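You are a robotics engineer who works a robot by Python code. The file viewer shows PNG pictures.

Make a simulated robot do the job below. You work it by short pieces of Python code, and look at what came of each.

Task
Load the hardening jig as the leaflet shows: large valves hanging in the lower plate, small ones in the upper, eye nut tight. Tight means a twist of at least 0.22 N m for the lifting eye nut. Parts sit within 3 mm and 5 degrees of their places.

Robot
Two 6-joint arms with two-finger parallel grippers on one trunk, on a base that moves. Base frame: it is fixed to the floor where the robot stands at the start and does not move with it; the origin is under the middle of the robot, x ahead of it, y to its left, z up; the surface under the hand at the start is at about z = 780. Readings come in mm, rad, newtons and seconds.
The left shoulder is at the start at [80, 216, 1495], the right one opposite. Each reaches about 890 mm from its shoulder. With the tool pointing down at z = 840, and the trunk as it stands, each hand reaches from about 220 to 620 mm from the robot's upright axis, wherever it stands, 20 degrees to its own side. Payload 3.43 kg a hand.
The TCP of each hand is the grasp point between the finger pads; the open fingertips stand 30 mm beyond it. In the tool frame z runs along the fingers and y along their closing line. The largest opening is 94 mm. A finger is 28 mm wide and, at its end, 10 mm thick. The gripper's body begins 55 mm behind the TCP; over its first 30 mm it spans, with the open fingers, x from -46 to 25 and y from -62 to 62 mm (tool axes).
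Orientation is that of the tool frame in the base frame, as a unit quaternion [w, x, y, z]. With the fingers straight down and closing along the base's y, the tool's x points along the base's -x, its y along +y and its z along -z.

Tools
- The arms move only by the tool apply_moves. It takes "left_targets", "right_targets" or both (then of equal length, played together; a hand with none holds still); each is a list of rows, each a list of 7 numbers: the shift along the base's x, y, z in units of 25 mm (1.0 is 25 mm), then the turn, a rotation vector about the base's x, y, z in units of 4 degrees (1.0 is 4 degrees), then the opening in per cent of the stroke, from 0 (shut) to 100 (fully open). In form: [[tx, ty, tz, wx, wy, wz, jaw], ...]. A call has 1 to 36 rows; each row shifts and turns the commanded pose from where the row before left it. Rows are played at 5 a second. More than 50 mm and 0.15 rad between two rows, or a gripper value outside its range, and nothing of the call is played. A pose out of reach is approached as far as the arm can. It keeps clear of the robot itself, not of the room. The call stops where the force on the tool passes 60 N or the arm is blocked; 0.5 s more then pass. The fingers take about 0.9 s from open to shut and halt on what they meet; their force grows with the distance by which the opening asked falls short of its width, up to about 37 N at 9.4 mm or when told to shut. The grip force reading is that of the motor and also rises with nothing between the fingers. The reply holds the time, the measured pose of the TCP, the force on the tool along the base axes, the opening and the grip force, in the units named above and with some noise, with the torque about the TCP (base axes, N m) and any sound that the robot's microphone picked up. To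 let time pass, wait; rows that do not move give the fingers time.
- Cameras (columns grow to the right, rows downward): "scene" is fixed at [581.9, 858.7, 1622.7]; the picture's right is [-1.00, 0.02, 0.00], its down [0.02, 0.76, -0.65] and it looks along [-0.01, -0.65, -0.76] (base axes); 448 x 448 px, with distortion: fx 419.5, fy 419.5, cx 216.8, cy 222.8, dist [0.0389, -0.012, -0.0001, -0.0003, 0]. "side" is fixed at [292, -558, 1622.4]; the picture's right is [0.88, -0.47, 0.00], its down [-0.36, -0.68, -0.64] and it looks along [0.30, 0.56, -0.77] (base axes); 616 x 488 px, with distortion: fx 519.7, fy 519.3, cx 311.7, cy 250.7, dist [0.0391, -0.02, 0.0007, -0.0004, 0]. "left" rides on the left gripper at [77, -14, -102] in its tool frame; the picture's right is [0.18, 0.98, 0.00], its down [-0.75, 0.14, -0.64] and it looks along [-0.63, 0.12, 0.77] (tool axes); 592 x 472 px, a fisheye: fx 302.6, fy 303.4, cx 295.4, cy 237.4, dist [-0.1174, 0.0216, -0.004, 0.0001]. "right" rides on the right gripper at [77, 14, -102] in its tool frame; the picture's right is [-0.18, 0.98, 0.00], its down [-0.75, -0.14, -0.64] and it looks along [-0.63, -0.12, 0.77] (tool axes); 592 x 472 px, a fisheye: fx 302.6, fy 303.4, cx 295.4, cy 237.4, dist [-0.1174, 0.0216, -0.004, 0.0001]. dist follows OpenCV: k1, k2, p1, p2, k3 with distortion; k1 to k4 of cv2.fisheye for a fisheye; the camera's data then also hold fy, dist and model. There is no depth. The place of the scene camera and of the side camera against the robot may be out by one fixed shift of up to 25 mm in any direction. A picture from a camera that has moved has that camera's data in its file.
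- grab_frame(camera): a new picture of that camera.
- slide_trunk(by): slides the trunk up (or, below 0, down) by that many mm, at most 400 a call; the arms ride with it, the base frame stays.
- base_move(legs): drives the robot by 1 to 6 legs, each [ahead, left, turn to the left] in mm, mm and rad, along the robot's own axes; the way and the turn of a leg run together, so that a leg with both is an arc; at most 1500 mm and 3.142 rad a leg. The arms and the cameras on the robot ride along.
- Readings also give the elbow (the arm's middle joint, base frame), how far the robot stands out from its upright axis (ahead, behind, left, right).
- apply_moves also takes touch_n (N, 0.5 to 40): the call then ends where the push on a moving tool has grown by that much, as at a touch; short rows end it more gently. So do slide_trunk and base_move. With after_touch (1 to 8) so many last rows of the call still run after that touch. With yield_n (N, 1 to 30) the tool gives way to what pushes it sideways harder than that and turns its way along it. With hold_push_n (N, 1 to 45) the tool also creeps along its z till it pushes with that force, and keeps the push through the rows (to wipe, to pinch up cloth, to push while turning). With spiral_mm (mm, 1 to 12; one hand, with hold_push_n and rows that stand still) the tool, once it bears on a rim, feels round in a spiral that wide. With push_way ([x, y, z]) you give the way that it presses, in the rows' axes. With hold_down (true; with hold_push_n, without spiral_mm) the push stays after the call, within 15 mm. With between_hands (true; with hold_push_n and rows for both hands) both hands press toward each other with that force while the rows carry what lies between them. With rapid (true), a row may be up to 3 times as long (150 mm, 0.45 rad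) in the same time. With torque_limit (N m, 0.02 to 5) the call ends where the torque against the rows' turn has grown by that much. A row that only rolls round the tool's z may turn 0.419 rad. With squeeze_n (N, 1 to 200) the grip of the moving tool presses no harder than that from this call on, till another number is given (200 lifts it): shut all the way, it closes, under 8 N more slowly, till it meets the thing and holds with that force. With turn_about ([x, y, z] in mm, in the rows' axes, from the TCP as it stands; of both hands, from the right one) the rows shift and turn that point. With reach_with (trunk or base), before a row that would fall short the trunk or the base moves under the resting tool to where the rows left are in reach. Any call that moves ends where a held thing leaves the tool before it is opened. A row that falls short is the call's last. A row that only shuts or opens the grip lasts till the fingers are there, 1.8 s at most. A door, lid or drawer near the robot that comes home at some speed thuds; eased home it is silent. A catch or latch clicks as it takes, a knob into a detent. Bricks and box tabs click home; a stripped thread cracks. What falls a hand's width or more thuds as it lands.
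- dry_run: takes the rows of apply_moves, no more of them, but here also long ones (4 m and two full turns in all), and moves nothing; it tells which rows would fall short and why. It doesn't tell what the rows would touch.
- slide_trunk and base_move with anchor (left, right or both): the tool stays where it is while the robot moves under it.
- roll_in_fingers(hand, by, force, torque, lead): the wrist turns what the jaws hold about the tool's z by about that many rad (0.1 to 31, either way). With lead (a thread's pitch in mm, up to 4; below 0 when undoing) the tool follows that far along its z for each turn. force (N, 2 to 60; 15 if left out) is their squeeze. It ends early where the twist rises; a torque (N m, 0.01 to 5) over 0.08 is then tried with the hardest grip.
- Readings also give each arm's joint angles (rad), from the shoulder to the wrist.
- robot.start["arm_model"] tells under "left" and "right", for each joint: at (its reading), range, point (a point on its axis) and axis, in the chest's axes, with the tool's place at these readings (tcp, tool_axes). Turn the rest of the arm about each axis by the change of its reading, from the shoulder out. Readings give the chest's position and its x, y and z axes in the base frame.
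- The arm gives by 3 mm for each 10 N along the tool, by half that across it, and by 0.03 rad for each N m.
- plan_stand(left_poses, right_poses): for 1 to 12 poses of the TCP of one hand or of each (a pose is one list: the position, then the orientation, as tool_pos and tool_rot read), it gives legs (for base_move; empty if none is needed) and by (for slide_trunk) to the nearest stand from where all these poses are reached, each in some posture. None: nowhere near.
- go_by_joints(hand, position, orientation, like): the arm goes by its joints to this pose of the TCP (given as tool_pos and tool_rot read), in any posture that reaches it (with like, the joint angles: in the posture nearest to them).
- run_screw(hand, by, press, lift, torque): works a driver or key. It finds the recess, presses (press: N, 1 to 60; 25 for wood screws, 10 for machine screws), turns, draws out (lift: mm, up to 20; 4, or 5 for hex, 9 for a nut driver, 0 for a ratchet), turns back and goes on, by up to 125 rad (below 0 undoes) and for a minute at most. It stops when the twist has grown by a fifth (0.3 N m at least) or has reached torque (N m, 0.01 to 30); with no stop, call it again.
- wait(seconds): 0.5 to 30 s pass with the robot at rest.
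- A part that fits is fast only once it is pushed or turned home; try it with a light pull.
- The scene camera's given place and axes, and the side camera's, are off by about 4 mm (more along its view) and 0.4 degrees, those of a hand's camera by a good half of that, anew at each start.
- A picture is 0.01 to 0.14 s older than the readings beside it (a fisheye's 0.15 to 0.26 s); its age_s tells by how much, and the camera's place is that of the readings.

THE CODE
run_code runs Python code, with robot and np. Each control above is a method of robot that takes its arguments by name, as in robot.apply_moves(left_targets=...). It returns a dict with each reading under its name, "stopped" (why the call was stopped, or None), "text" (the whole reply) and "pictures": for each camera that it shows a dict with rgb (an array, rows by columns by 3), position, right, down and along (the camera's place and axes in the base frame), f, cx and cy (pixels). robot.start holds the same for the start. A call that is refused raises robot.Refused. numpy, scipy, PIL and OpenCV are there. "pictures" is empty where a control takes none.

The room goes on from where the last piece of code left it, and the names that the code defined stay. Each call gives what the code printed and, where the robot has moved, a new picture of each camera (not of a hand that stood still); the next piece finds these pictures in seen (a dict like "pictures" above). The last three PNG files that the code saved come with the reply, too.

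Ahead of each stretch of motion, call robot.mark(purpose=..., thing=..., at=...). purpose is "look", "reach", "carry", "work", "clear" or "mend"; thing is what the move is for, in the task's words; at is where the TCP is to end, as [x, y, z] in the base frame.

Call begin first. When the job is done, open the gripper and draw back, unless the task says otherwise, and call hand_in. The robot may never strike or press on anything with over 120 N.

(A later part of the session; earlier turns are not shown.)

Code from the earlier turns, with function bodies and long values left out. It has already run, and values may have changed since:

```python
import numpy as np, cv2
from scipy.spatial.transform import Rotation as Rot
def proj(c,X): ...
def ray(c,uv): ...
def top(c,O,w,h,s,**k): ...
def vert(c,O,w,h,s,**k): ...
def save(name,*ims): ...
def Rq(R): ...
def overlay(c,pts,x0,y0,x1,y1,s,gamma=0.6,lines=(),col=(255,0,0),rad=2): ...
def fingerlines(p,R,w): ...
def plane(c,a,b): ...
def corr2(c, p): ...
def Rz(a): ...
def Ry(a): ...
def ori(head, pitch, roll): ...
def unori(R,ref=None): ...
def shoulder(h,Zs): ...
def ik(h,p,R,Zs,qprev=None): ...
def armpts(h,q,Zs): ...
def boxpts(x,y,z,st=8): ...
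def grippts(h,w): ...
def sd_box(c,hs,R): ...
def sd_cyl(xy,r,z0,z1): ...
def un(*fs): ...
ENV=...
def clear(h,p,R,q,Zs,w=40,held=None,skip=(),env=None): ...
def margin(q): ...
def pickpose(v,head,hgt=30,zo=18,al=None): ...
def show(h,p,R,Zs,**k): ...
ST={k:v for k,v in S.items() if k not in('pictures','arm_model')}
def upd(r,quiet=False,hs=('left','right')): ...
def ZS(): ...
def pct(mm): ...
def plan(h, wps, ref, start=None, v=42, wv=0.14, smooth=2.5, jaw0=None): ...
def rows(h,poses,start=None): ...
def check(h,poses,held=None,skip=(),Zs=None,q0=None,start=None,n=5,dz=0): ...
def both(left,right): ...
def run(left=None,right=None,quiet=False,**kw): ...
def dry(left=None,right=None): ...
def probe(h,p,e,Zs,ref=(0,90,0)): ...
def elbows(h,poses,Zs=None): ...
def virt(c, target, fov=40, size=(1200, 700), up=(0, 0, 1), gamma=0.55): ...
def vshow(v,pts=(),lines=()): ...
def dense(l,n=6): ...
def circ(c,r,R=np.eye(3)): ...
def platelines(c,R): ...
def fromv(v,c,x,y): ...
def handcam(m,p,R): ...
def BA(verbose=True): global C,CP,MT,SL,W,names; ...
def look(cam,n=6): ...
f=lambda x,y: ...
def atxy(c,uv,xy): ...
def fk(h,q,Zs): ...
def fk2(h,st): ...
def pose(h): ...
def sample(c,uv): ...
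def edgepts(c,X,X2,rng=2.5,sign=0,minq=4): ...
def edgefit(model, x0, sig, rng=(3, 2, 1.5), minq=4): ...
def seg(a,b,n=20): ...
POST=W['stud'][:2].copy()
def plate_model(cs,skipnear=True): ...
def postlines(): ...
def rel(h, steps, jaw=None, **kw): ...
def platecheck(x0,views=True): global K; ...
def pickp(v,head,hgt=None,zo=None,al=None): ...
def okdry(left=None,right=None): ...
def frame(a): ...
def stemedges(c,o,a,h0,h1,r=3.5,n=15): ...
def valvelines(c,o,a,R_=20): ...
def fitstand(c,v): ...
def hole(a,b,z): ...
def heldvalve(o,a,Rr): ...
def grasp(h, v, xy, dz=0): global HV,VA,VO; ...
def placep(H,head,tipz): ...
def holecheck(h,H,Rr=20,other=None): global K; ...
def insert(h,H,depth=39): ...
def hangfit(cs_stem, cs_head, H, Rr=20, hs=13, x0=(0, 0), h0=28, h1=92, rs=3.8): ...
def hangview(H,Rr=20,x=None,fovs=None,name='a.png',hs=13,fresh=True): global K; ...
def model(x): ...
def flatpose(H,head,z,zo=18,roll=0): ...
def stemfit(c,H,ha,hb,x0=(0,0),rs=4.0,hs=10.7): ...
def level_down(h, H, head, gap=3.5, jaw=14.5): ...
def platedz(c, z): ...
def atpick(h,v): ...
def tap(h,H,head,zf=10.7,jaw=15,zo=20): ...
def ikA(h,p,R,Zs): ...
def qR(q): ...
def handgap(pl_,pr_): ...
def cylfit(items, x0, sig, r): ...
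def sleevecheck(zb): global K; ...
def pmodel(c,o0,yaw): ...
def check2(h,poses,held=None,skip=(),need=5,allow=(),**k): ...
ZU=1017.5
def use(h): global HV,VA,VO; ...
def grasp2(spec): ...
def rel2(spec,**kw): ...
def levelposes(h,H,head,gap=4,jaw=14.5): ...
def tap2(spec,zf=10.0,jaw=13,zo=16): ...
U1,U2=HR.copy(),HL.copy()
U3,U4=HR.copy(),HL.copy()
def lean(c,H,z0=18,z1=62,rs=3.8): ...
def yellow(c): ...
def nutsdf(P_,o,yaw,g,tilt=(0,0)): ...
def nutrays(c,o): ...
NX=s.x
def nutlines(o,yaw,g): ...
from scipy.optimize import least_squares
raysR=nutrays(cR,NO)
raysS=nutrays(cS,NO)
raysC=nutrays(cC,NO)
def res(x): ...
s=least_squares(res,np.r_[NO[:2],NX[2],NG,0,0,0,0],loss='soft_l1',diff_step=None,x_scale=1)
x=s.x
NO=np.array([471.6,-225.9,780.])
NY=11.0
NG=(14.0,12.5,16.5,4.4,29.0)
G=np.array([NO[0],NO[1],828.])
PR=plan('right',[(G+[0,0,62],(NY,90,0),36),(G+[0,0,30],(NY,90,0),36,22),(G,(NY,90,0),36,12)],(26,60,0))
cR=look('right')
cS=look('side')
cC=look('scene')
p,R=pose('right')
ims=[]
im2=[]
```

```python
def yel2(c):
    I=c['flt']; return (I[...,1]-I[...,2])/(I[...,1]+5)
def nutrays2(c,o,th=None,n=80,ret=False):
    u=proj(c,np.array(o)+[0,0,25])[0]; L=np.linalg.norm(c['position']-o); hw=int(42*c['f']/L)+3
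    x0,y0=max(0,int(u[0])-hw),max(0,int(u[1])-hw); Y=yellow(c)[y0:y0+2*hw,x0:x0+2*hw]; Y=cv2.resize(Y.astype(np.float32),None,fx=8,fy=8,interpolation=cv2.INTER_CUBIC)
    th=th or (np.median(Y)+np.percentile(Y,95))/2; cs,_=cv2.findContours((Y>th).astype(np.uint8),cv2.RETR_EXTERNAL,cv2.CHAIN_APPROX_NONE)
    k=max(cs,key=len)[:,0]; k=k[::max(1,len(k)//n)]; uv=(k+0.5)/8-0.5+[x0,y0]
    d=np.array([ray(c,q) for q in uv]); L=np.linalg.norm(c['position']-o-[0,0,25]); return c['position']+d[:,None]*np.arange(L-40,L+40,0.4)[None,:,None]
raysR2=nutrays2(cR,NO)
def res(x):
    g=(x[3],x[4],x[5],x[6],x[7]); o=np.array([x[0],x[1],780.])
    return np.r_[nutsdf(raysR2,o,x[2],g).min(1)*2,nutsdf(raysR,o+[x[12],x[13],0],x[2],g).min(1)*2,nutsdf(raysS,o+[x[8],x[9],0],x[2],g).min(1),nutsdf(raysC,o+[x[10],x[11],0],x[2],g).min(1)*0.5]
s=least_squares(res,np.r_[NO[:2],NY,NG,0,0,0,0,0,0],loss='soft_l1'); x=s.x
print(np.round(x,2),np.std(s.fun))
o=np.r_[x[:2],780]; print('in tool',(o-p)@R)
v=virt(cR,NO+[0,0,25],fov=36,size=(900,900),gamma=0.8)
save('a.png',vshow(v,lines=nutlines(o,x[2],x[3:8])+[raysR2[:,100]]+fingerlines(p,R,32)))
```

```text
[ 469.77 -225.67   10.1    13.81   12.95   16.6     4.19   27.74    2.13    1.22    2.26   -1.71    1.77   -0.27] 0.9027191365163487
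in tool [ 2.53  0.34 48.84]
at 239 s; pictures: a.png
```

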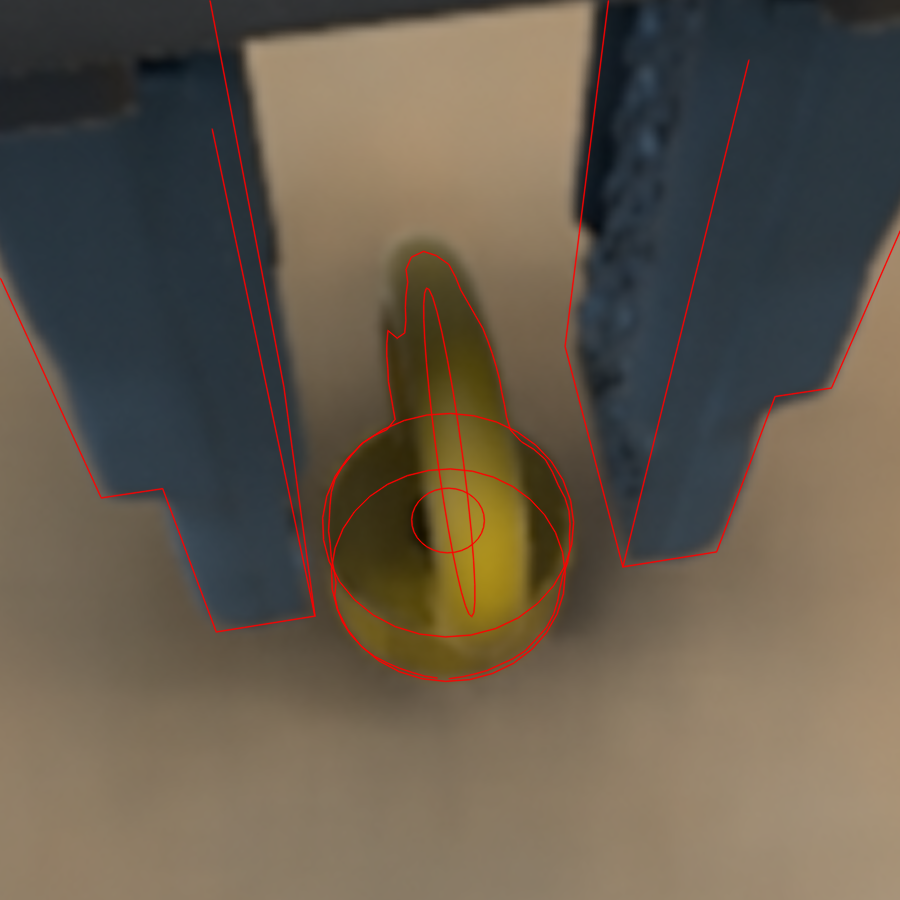

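```python
d=R@np.array([1.6,0.3,1.2]); print(d)
r=rel('right',[list(d),[0,0,0]],jaw=[24,0],squeeze_n=30)
cR=look('right');cS=look('side');cC=look('scene')
p,R=pose('right'); ims=[];im2=[]
for c in (cR,cS,cC):
    L=np.linalg.norm(c['position']-NO); v=virt(c,NO+[0,0,25],fov=np.degrees(2*np.arctan(45/L)),size=(520,560),gamma=0.8)
    ims.append(vshow(v,lines=nutlines(np.r_[p[:2],780],NY,NG)+fingerlines(p,R,ST['right_grip_width']))); im2.append(vshow(v))
save('a.png',*ims); save('b.png',*im2)
cR_grip=cR
```

```text
[-1.63 -0.01 -1.2 ]
t 240.6 stopped: None chest [-0.1, 0.6, 1478.2] base [-1.5, 0.5, -0.003]
  right [ 471.33 -226.05  830.33] [-10.54  89.68 -21.61] F [-0.9, -0.9, 8.3] T [0.01, 0.1, 0.06] w 8.3 29.6 q [ 0.03  0.13  0.    1.27 -0.   -1.4  -0.22]
at 241 s; pictures: scene, right, side, a.png, b.png
```

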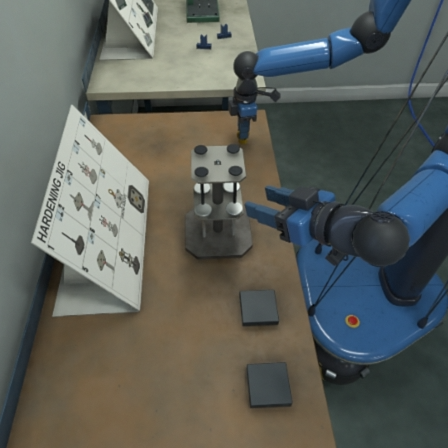

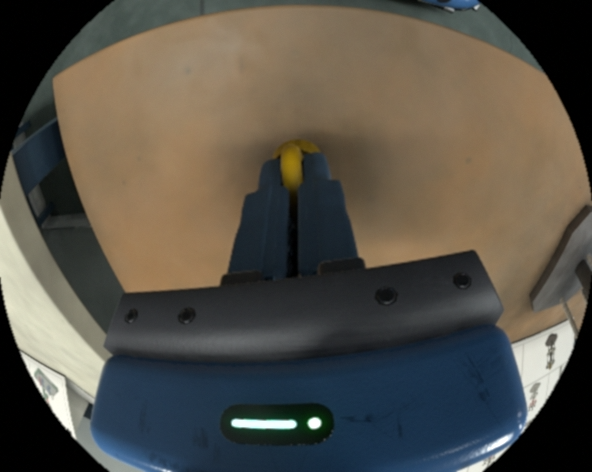

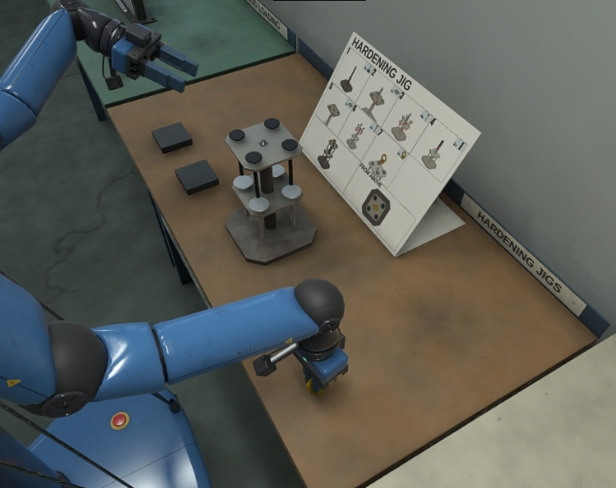

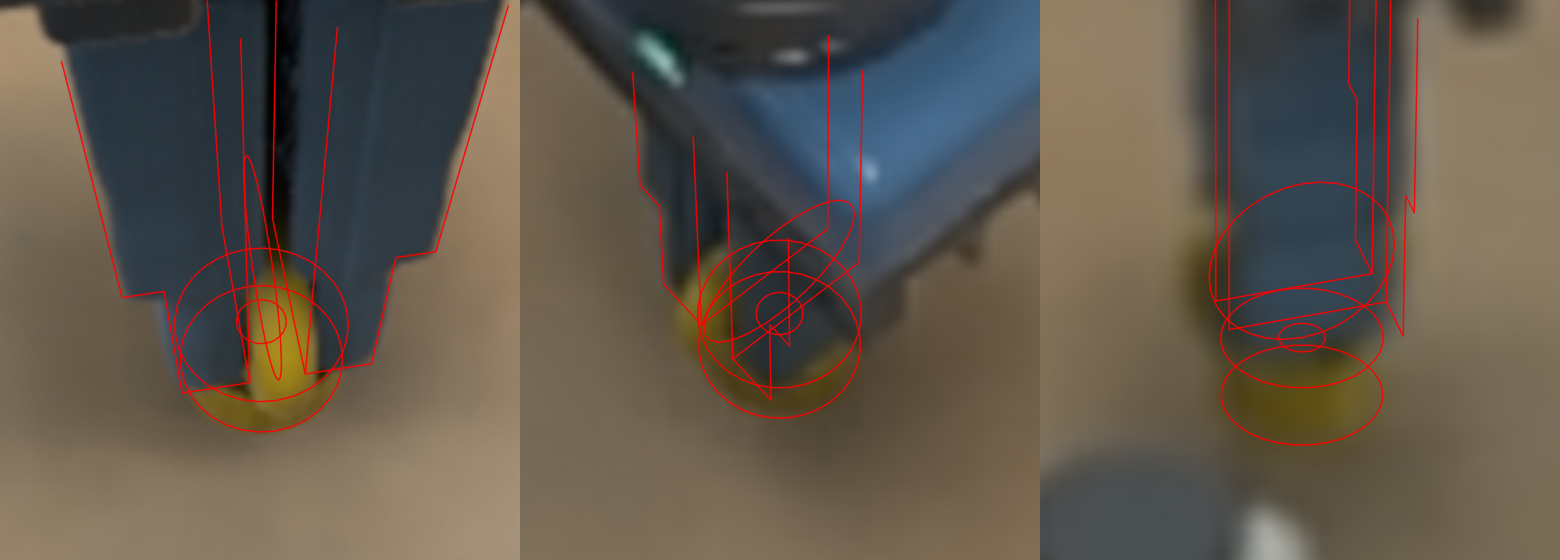

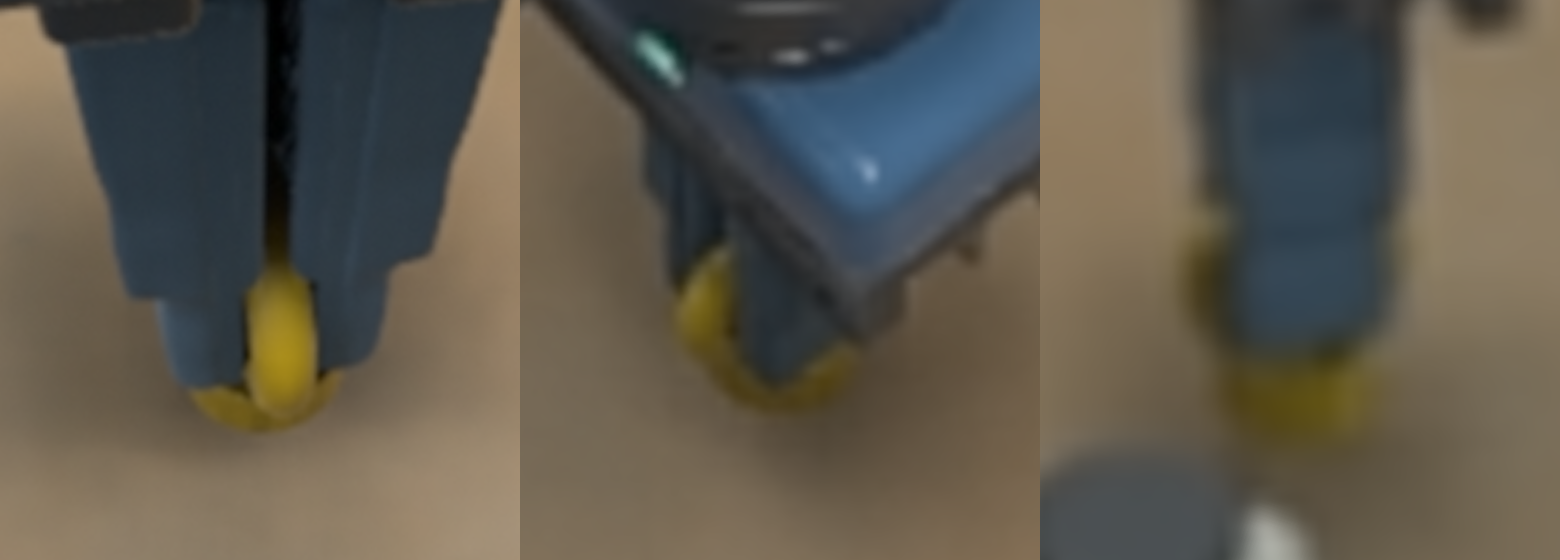

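```python
cR=look('right',12); cL=look('left',12)
v=virt(cR,p+R@[10,0,5],fov=36,size=(800,900),gamma=0.45)
pl,Rl=pose('left')
v2=virt(cL,pl+Rl@[10,0,0],fov=50,size=(800,900),gamma=0.45,up=-Rl[:,2])
save('a.png',vshow(v),vshow(v2,lines=fingerlines(pl,Rl,ST['left_grip_width'])))
v3=virt(cC,pl,fov=10,size=(800,700),gamma=0.6); v4=virt(cS,pl,fov=8,size=(800,700),gamma=0.6)
save('b.png',vshow(v3),vshow(v4))
print(r['text'])
```

```text
clock: 240.6
left_tool_pos: [468.8, 337.5, 1087.6]
left_tool_rot: [0.532, 0.315, 0.756, -0.218]
left_force: [-0.1, 0.2, -0.1]
left_torque: [-0.01, 0.0, 0.01]
left_grip_width: 44.9
left_finger_force: 0.0
left_joint angles: [0.794, 0.019, 0.0, 1.791, 1.234, -1.658, -1.353]
left_elbow: [110.4, 247.0, 1117.8]
right_tool_pos: [470.5, -225.5, 830.5]
right_tool_rot: [0.003, -0.096, 0.995, 0.0]
right_force: [-0.9, -0.9, 8.3]
right_torque: [0.01, 0.1, 0.06]
right_grip_width: 8.3
right_finger_force: 29.6
right_joint angles: [0.026, 0.133, 0.0, 1.271, -0.002, -1.4, -0.22]
right_elbow: [164.4, -217.5, 1126.1]
right joints allow a turn about the tool's z of: [3.142, -2.793]
trunk travel left (down, up): [-812.0, 28.0]
robot x, y, heading: [-1.5, 0.5, -0.003]
stands out: [519.0, 332.0, 538.0, 304.0]
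chest position: [-0.1, 0.6, 1478.2]
chest axes: [[1.0, -0.0001, 0.0008], [0.0001, 1.0, -0.0004], [-0.0008, 0.0004, 1.0]]
at 241 s; pictures: a.png, b.png
```

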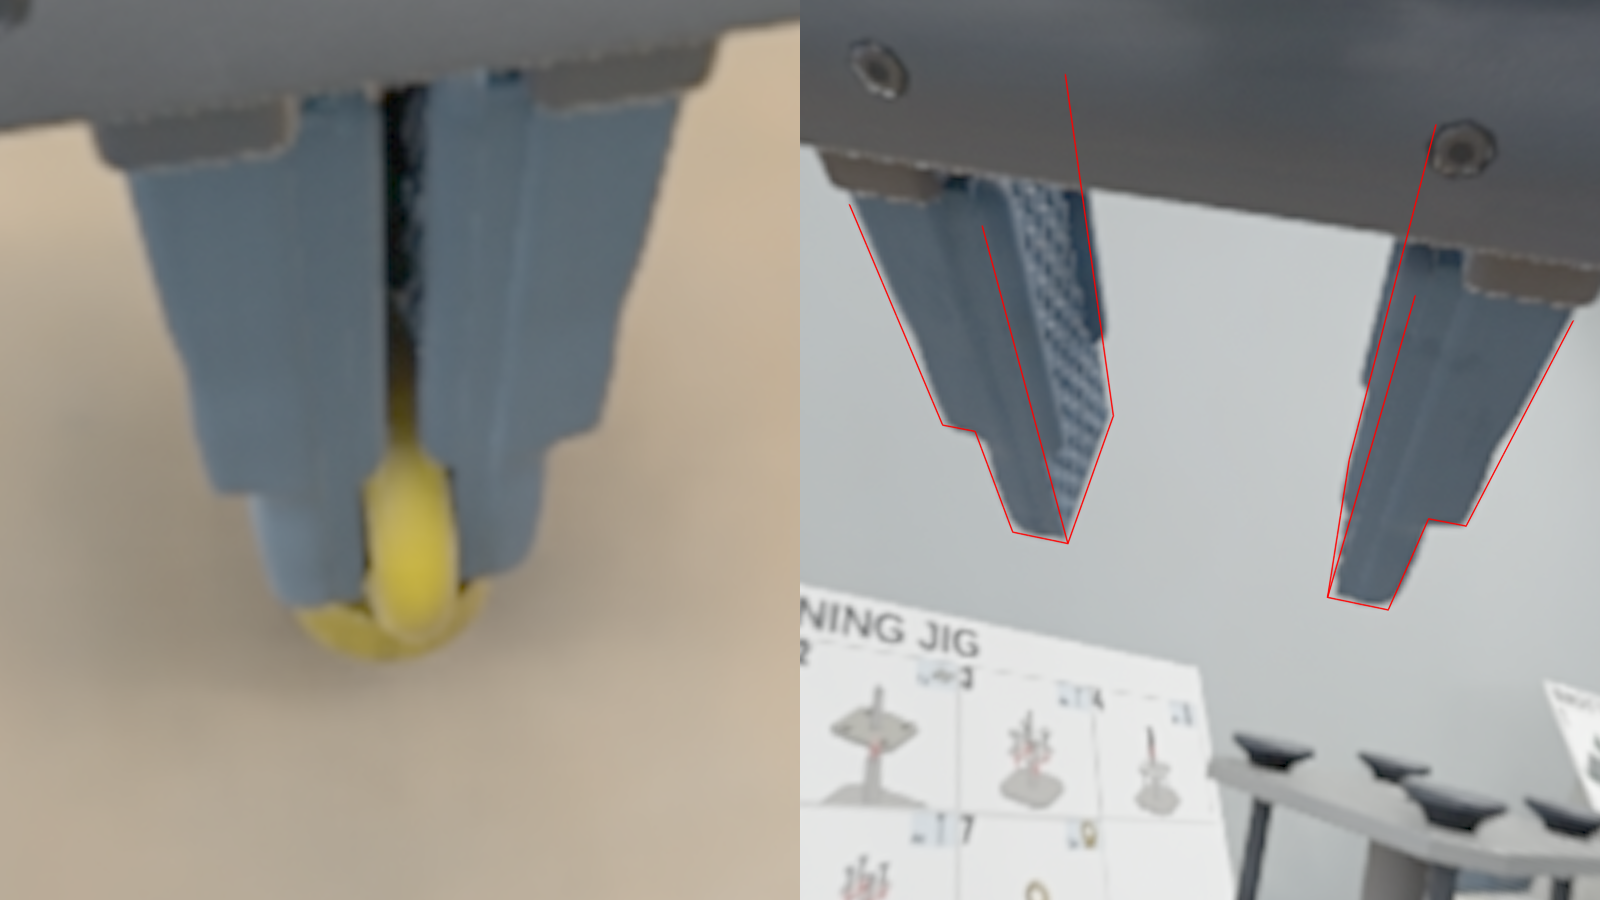

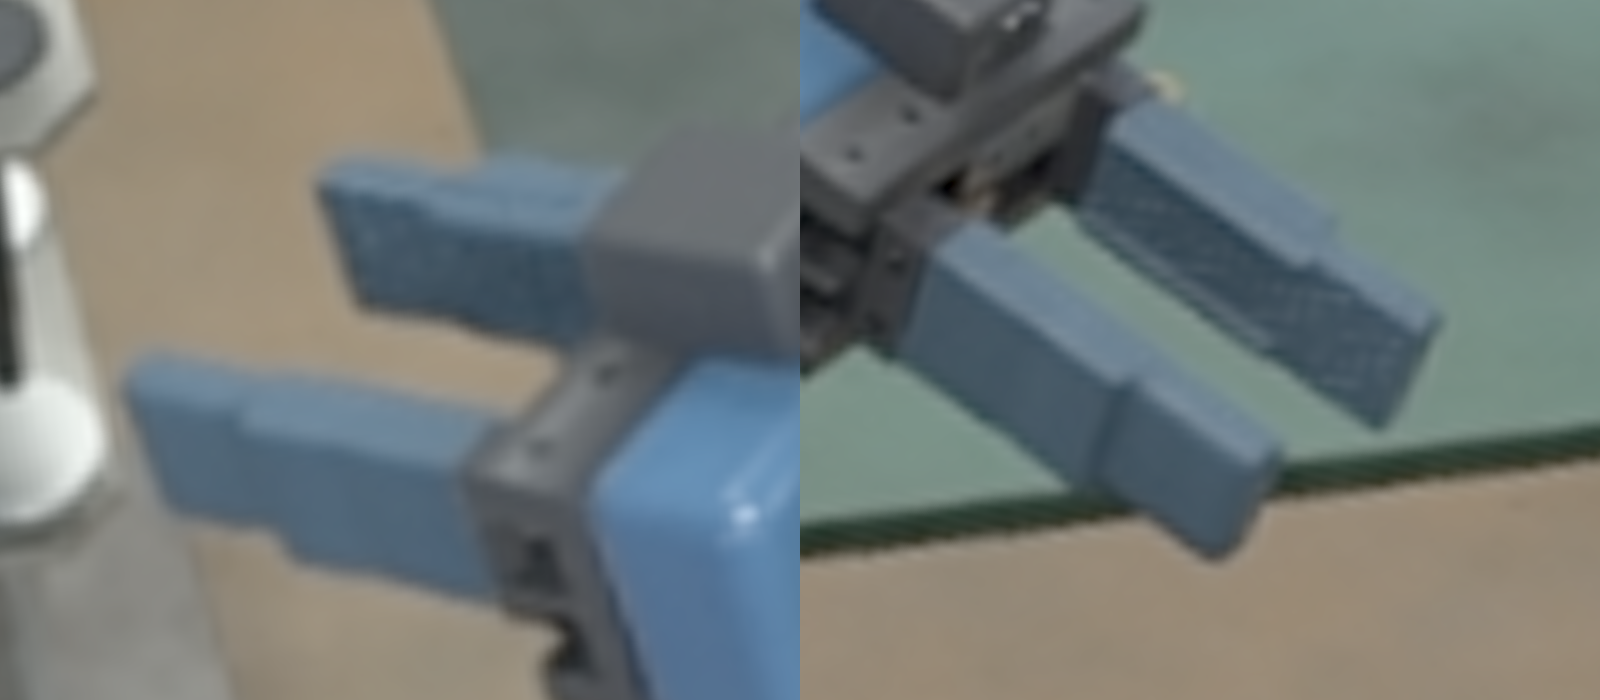

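```python
print(list(ENV.keys()) if isinstance(ENV,dict) else ENV)
NH=50.4
T1=np.array([POST[0],POST[1],1024.1+NH+30])
p,R=pose('right')
PR=plan('right',[(p+[0,0,22],(NY,90,0),0,14),(np.array([482,-180,1010.]),(70,90,0),0),(np.array([515,-20,1125.]),(140,90,0),0),(T1+[0,0,16],(199,90,0),0),(T1,(200,90,0),0,14)],(NY,90,0),wv=0.147)
for q in PR: print(np.round(q[0],0), np.round(np.degrees(np.arctan2(-q[1][1,0],-q[1][0,0]))), q[2])
print(check2('right',PR,skip=('nut',)),okdry(None,PR),POST)
```

```text
['table', 'table2', 'wall', 'base', 'post', 'leaflet', 'slv', 'nut', 'P1', 'P2', 'low', 'h1', 'h2', 'h3', 'h4', 'up', 'u1', 'u2', 'u3', 'u4']
[ 471. -226.  833.] 11.0 0.0
[ 471. -226.  842.] 11.0 0.0
[ 472. -223.  858.] 14.0 0.0
[ 473. -219.  877.] 20.0 0.0
[ 475. -212.  899.] 29.0 0.0
[ 476. -206.  922.] 37.0 0.0
[ 478. -199.  944.] 45.0 0.0
[ 479. -193.  966.] 53.0 0.0
[ 481. -186.  988.] 62.0 0.0
[ 483. -176. 1007.] 70.0 0.0
[ 486. -161. 1024.] 78.0 0.0
[ 490. -142. 1037.] 87.0 0.0
[ 494. -123. 1051.] 95.0 0.0
[ 498. -104. 1065.] 103.0 0.0
[ 502.  -85. 1078.] 111.0 0.0
[ 505.  -66. 1092.] 120.0 0.0
[ 509.  -47. 1105.] 128.0 0.0
[ 514.  -28. 1117.] 136.0 0.0
[ 519.   -6. 1123.] 145.0 0.0
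[ 525.   17. 1124.] 153.0 0.0
[ 531.   40. 1123.] 161.0 0.0
[ 537.   64. 1123.] 169.0 0.0
[ 543.   87. 1122.] 178.0 0.0
[ 549.  111. 1121.] -174.0 0.0
[ 554.  131. 1119.] -167.0 0.0
[ 558.  144. 1113.] -162.0 0.0
[ 559.  148. 1108.] -160.0 0.0
[ 559.  148. 1104.] -160.0 0.0
right rows 28 margin -0.18 min|q6| 1.40 max dq [0.04 0.05 0.   0.1  0.   0.07 0.13] end [-0.65  0.8   0.    1.06  0.   -1.86 -2.84]
    [(21.8, 'finger', 'table', 0), (49.5, 'finger', 'post', 27), (50.0, 'finger', 'u4', 27), (50.1, 'finger', 'u2', 27), (50.1, 'finger', 'u3', 27)]
right hand would fall short: row 12, 13, 14, 15, 16, 17, 18 (row 12: joint 5 at its end (1 is at the shoulder); short by 6.0 mm and 0.035 rad; another posture of the arm reaches the last pose; with reach_with the robot looks for a place from which the rows are in reach)
True False [558.64 147.54]
at 241 s; pictures: scene, side
```

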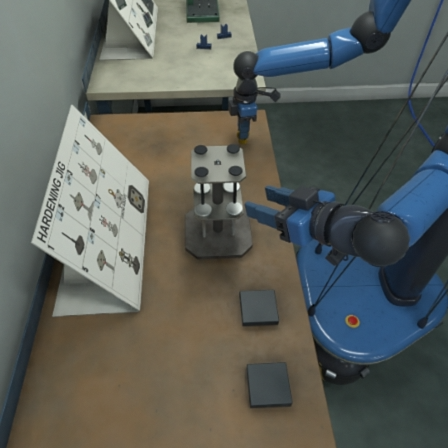

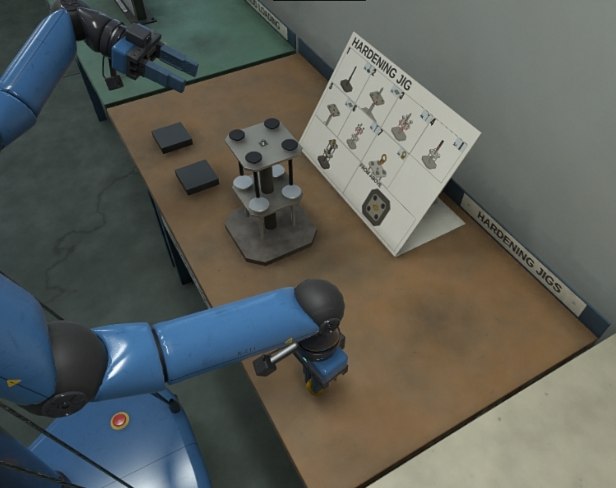

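```python
T1=np.array([POST[0],POST[1],1024.1+NH+24])
heldN=np.array([[14*np.cos(a),14*np.sin(a),z] for a in np.linspace(0,2*np.pi,12,endpoint=False) for z in (38,NH)])
PR=plan('right',[(p+[0,0,22],(NY,90,0),0,14),(np.array([525,-110,985.]),(80,90,0),0),(np.array([560,35,1105.]),(155,90,0),0),(T1+[0,0,8],(199,90,0),0),(T1,(200,90,0),0,10)],(NY,90,0),wv=0.147)
ok=check2('right',PR,held=heldN,skip=('nut',)) and okdry(None,PR); print(ok,len(PR))
print(min((clear('right',q[0],q[1],np.array(ST['right_joint angles']),ZS(),8,heldN,skip=('nut','table'))[0],i) for i,q in enumerate(PR)))
if ok:
    robot.mark(purpose='carry',thing='lifting eye nut',at=[float(T1[0]),float(T1[1]),1074.5])
    r=run(None,PR)
    ENV.pop('nut',None)
```

```text
right rows 28 margin -0.01 min|q6| 1.40 max dq [0.03 0.04 0.   0.07 0.   0.05 0.12] end [-0.65  0.8   0.    1.05  0.   -1.85 -2.84]
    [(1.4, 'held', 'table', 0), (21.7, 'finger', 'table', 0), (23.7, 'held', 'post', 27), (28.5, 'held', 'u3', 23), (28.8, 'held', 'u1', 23)]
True 28
((23.7, 'held', 'post'), 27)
t 246.5 stopped: None chest [2.3, -0.4, 1478.3] base [-1.5, 0.5, -0.003]
  right [ 559.54  147.94 1094.88] [  32.09   89.65 -167.7 ] F [-0.1, 0.0, -1.0] T [-0.03, 0.04, -0.02] w 8.2 28.7 q [-0.65  0.79  0.    1.05 -0.   -1.84 -2.84]
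  > right joints allow a turn about the tool's z of: [5.76, -0.175]
at 247 s; pictures: scene, right, side
```

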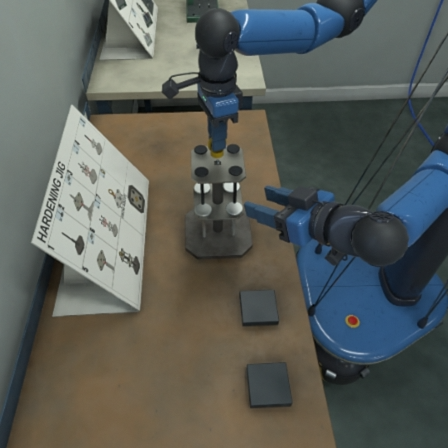

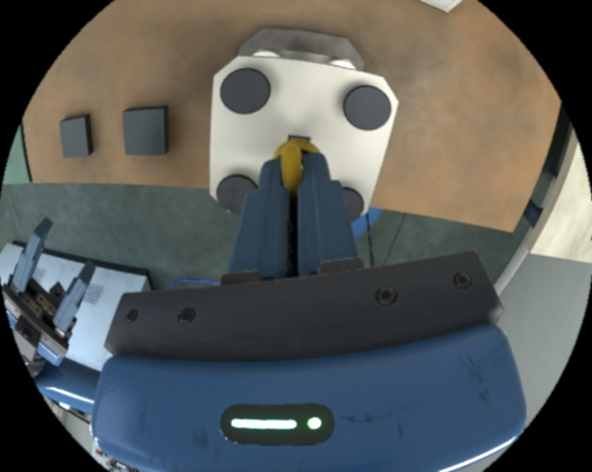

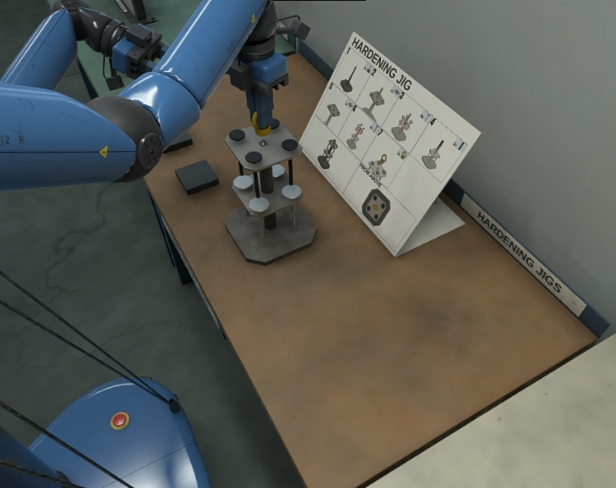

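```python
cR=look('right',8);cS=look('side',8);cC=look('scene',8);cL=look('left',8)
p,R=pose('right'); nb=p+R@[0,0,NH]; print(p,nb,R[:,2],cL['position'])
st=np.array([POST[0],POST[1],1024.1])
yawt=np.degrees(np.arctan2(-R[1,0],-R[0,0]))
Ls=nutlines(nb,yawt,NG)+[circ(st,4),seg(st-[0,0,10],st+[0,0,60])]+[circ(np.r_[U[:2],1028],12.5) for U in (U1,U2,U3,U4)]
ims=[];im2=[]
for c in (cL,cS,cC):
    L=np.linalg.norm(c['position']-st); v=virt(c,st+[0,0,20],fov=np.degrees(2*np.arctan(40/L)),size=(540,700),gamma=0.7)
    ims.append(vshow(v,lines=Ls)); im2.append(vshow(v))
save('a.png',*ims); save('b.png',*im2)
v=virt(cR,st,fov=42,size=(900,900),gamma=0.7)
v0=virt(cR_grip,cR_grip['pose'][0]+cR_grip['pose'][1]@((st-p)@R),fov=42,size=(900,900),gamma=0.7)
save('c.png',vshow(v,lines=Ls),vshow(v0,lines=[cR_grip['pose'][0]+((l-p)@R)@cR_grip['pose'][1].T for l in Ls[:4]]))
```

```text
[ 559.54  147.94 1094.88] [ 559.8   148.1  1044.48] [ 0.01  0.   -1.  ] [ 374.89  411.55 1048.54]
Traceback (most recent call last):
  File "code97", line 9, in <module>
    ims.append(vshow(v,lines=Ls)); im2.append(vshow(v))
               ~~~~~^^^^^^^^^^^^
  File "code18", line 14, in vshow
    return overlay(v,pts,0,0,v['flt'].shape[1],v['flt'].shape[0],1,gamma=v['gamma'],lines=lines)
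  File "code9", line 13, in overlay
    u=np.clip(f(L),-1e5,1e5); cv2.polylines(im,[np.round(u*16).astype(np.int32)],False,col,1,cv2.LINE_AA,4)
              ~^^^
  File "code9", line 9, in <lambda>
    f=lambda X:((proj(c,X)-[x0,y0]+0.5)*s-0.5)
                 ~~~~~~~~~^~~~~~~~
ValueError: operands could not be broadcast together with shapes (2,6) (2,)
at 247 s; pictures: none, as the robot has not moved
```

```python
print(U1,U2,U3,U4)
def line(a,b,n=12): return np.linspace(np.array(a,float),np.array(b,float),n)
Ls=nutlines(nb,yawt,NG)+[circ(st,4),line(st-[0,0,10],st+[0,0,60])]+[circ(np.r_[U[:2],1028],12.5) for U in (U1,U2,U3,U4)]
ims=[];im2=[]
for c in (cL,cS,cC):
    L=np.linalg.norm(c['position']-st); v=virt(c,st+[0,0,20],fov=np.degrees(2*np.arctan(40/L)),size=(540,700),gamma=0.7)
    ims.append(vshow(v,lines=Ls)); im2.append(vshow(v))
save('a.png',*ims); save('b.png',*im2)
v=virt(cR,st,fov=42,size=(900,900),gamma=0.7)
v0=virt(cR_grip,cR_grip['pose'][0]+cR_grip['pose'][1]@((st-p)@R),fov=42,size=(900,900),gamma=0.7)
save('c.png',vshow(v,lines=Ls),vshow(v0,lines=[cR_grip['pose'][0]+((l-p)@R)@cR_grip['pose'][1].T for l in Ls[:4]]))
```

```text
[ 595.73  112.05 1017.5 ] [ 521.87  182.15 1017.5 ] [ 523.75  110.17 1017.5 ] [ 593.85  184.03 1017.5 ]
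at 247 s; pictures: a.png, b.png, c.png
```

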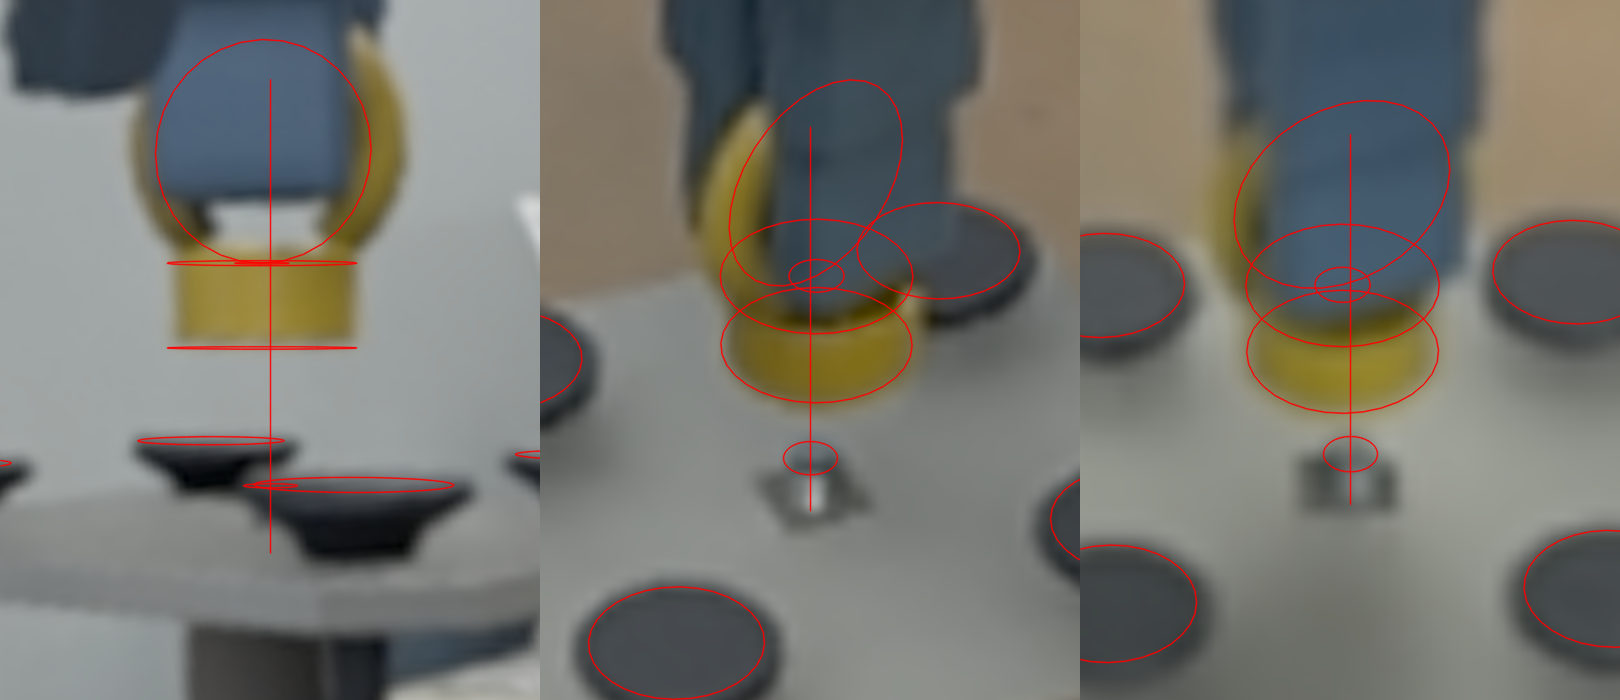

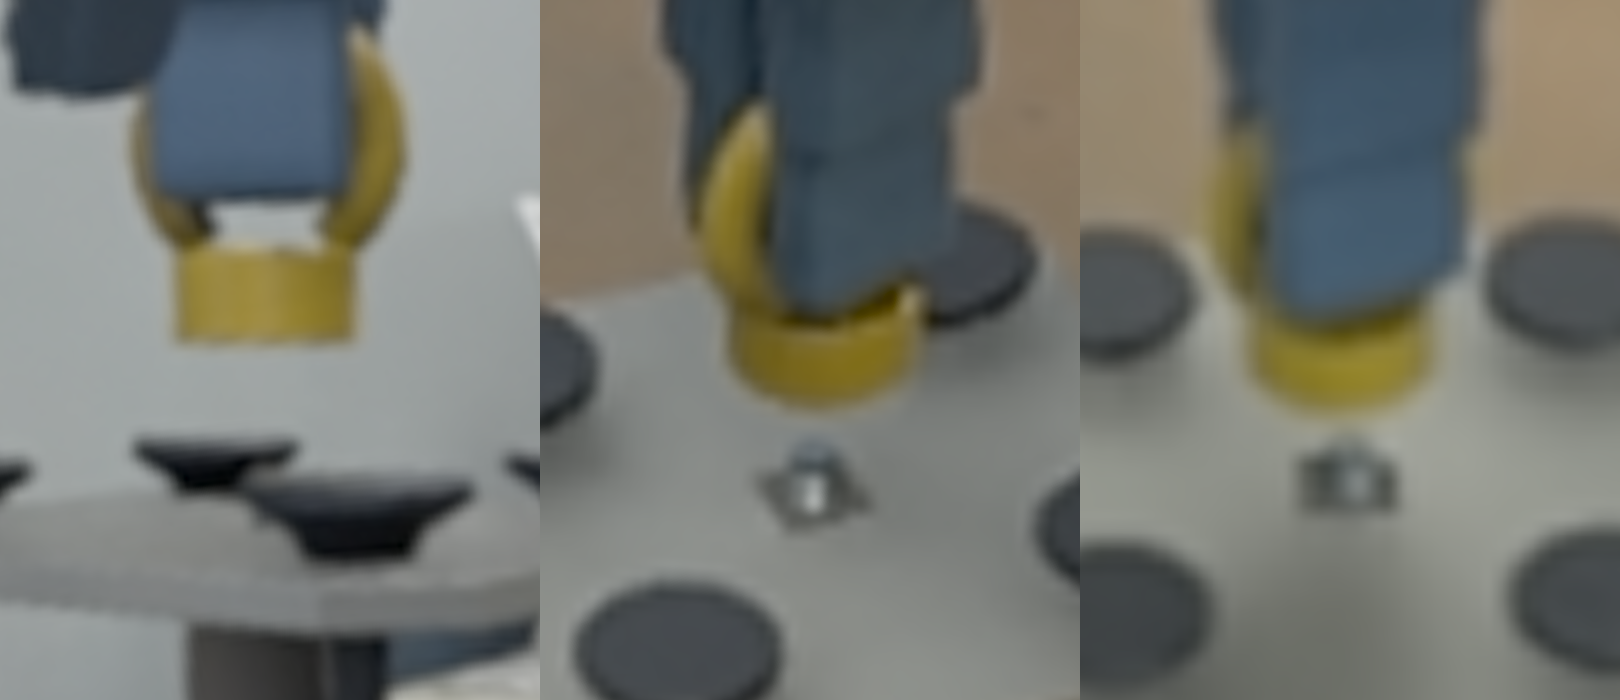

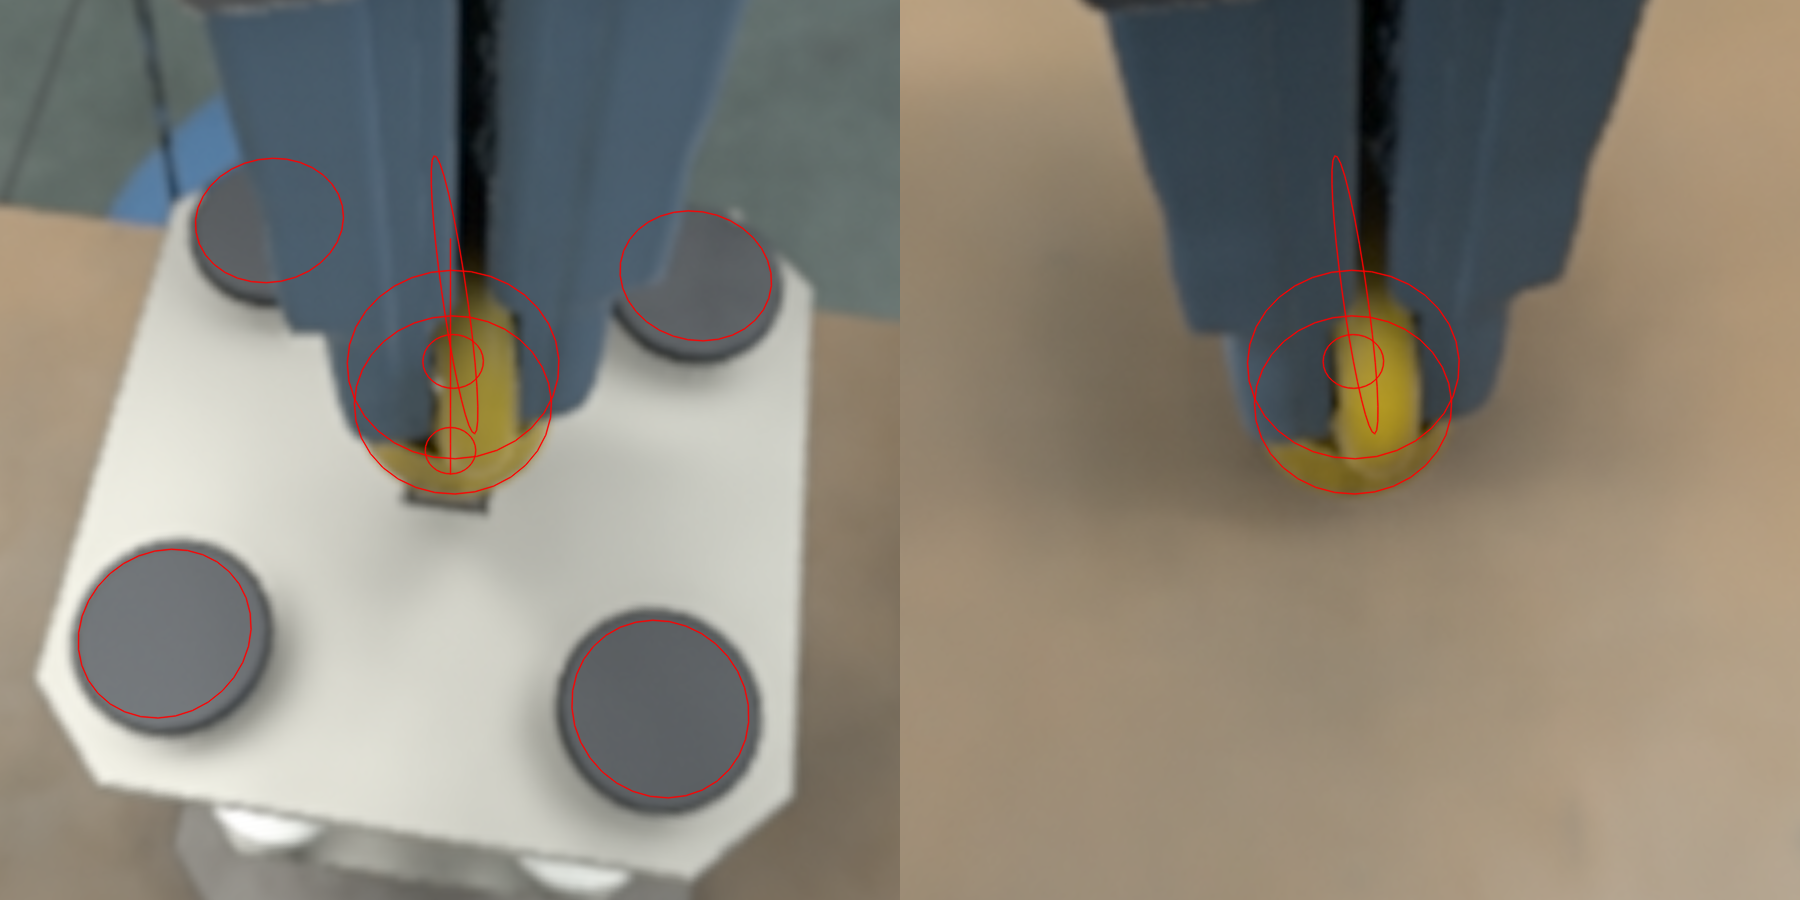

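```python
robot.mark(purpose='carry',thing='lifting eye nut',at=[558.5,147.8,1073.5])
r=rel('right',[[-1.0,0,-8,-0.17,0.29,0],[0,0,-6],[0,0,-3],[0,0,-2],[0,0,-1.5],[0,0,-1.2],[0,0,-1],[0,0,-1],[0,0,-1],[0,0,-1],[0,0,-1]],touch_n=3)
def nutview(name='a.png',n=6,lines=True):
    global cR,cS,cC,cL
    cR=look('right',n);cS=look('side',n);cC=look('scene',n);cL=look('left',n)
    ims=[]
    for c in (cL,cS,cC):
        L=np.linalg.norm(c['position']-st); v=virt(c,st+[0,0,15],fov=np.degrees(2*np.arctan(40/L)),size=(540,700),gamma=0.7)
        ims.append(vshow(v,lines=[line(st-[0,0,10],st+[0,0,60]),circ(np.r_[st[:2],ZU+14.0],13.5)] if lines else []))
    save(name,*ims)
nutview()
```

```text
t 248.4 stopped: stopped in row 6 (right hand): the force on the tool changed by as much as was asked; the commanded pose now lies on the row's line, as far along as the tool got chest [2.1, -0.2, 1478.3] base [-1.5, 0.5, -0.003]
  right [ 558.14  145.66 1075.85] [-84.61  90.    75.65] F [-0.6, -0.5, -2.0] T [0.02, -0.09, 0.01] w 8.2 28.7 q [-0.65  0.78  0.    1.01  0.   -1.79 -2.84]
  > stopped in row 6 (right hand): the force on the tool changed by as much as was asked; the commanded pose now lies on the row's line, as far along as the tool got
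at 248 s; pictures: scene, right, side, a.png
```

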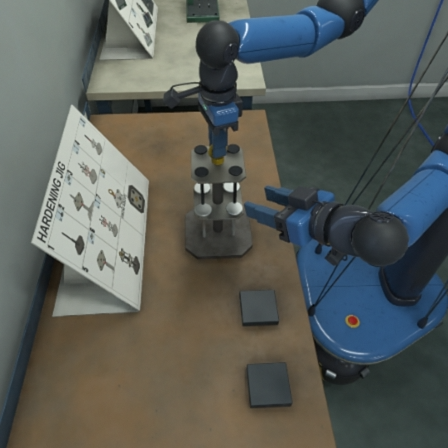

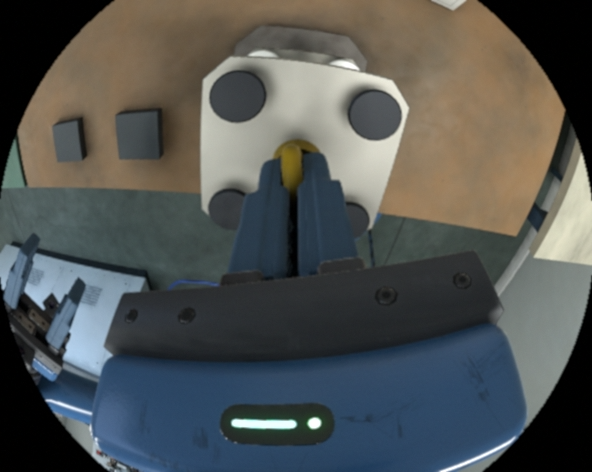

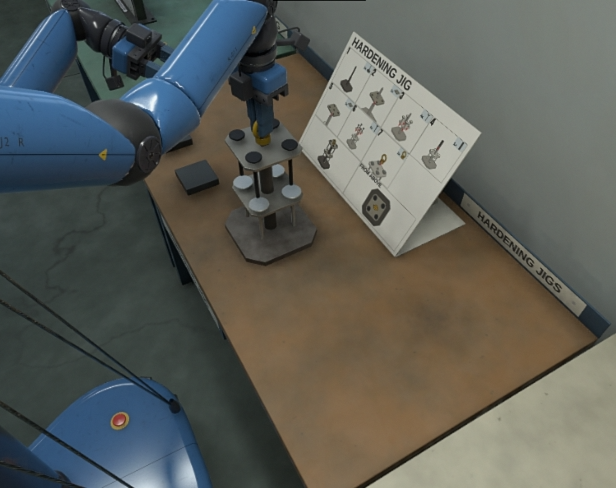

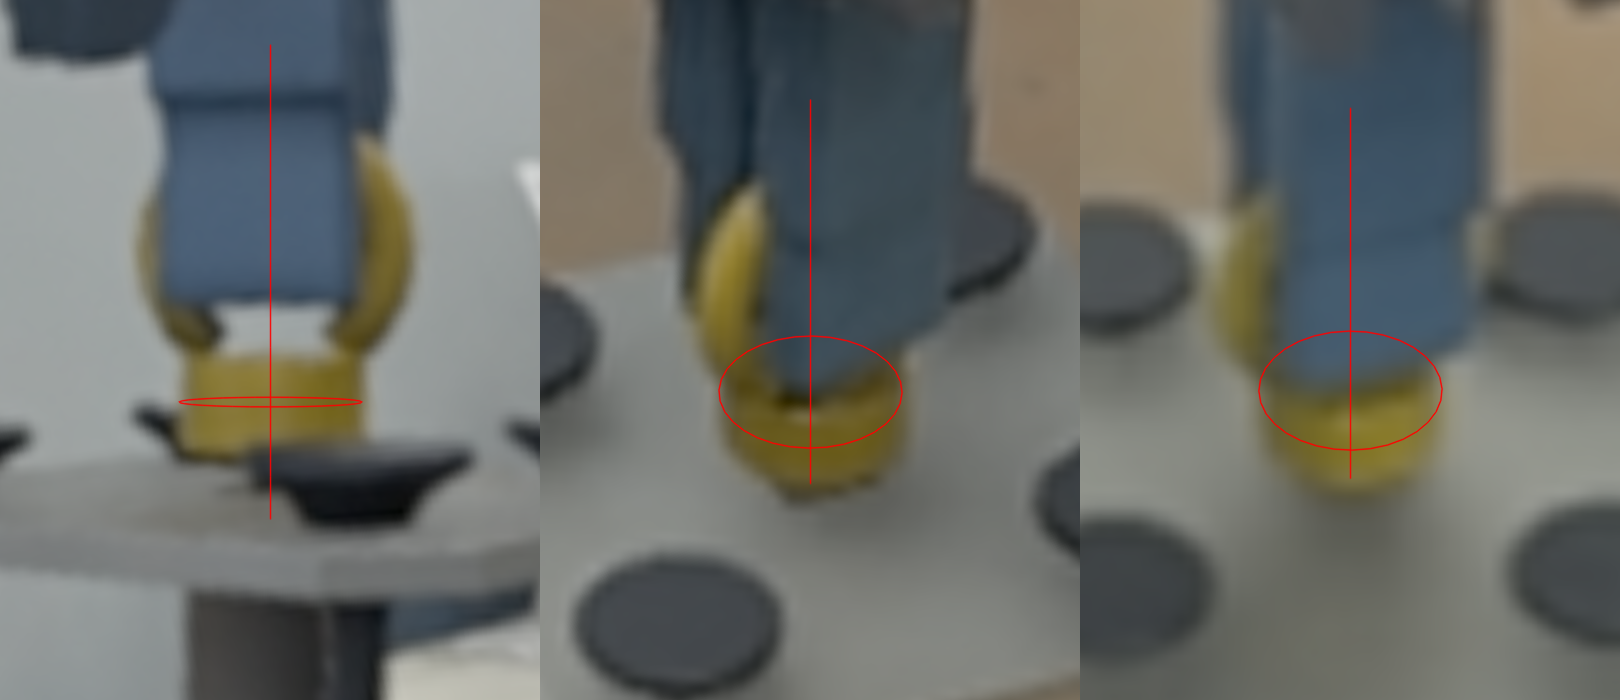

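```python
robot.mark(purpose='work',thing='lifting eye nut',at=[558.5,147.3,1069.0])
cL0=cL
r=rel('right',[[0,0,0,0,0,-a] for a in (8,14,18,20,20,20,20,20)],hold_push_n=4,torque_limit=0.2)
nutview()
```

```text
t 250.7 stopped: None chest [2.1, -0.4, 1478.3] base [-1.5, 0.5, -0.003]
  right [ 558.36  146.02 1075.32] [92.33 89.77 32.59] F [2.1, -0.3, 3.4] T [-0.01, 0.03, 0.02] w 8.2 29.0 q [-0.65  0.78  0.    1.01  0.   -1.79 -0.39]
at 251 s; pictures: scene, right, side, a.png
```

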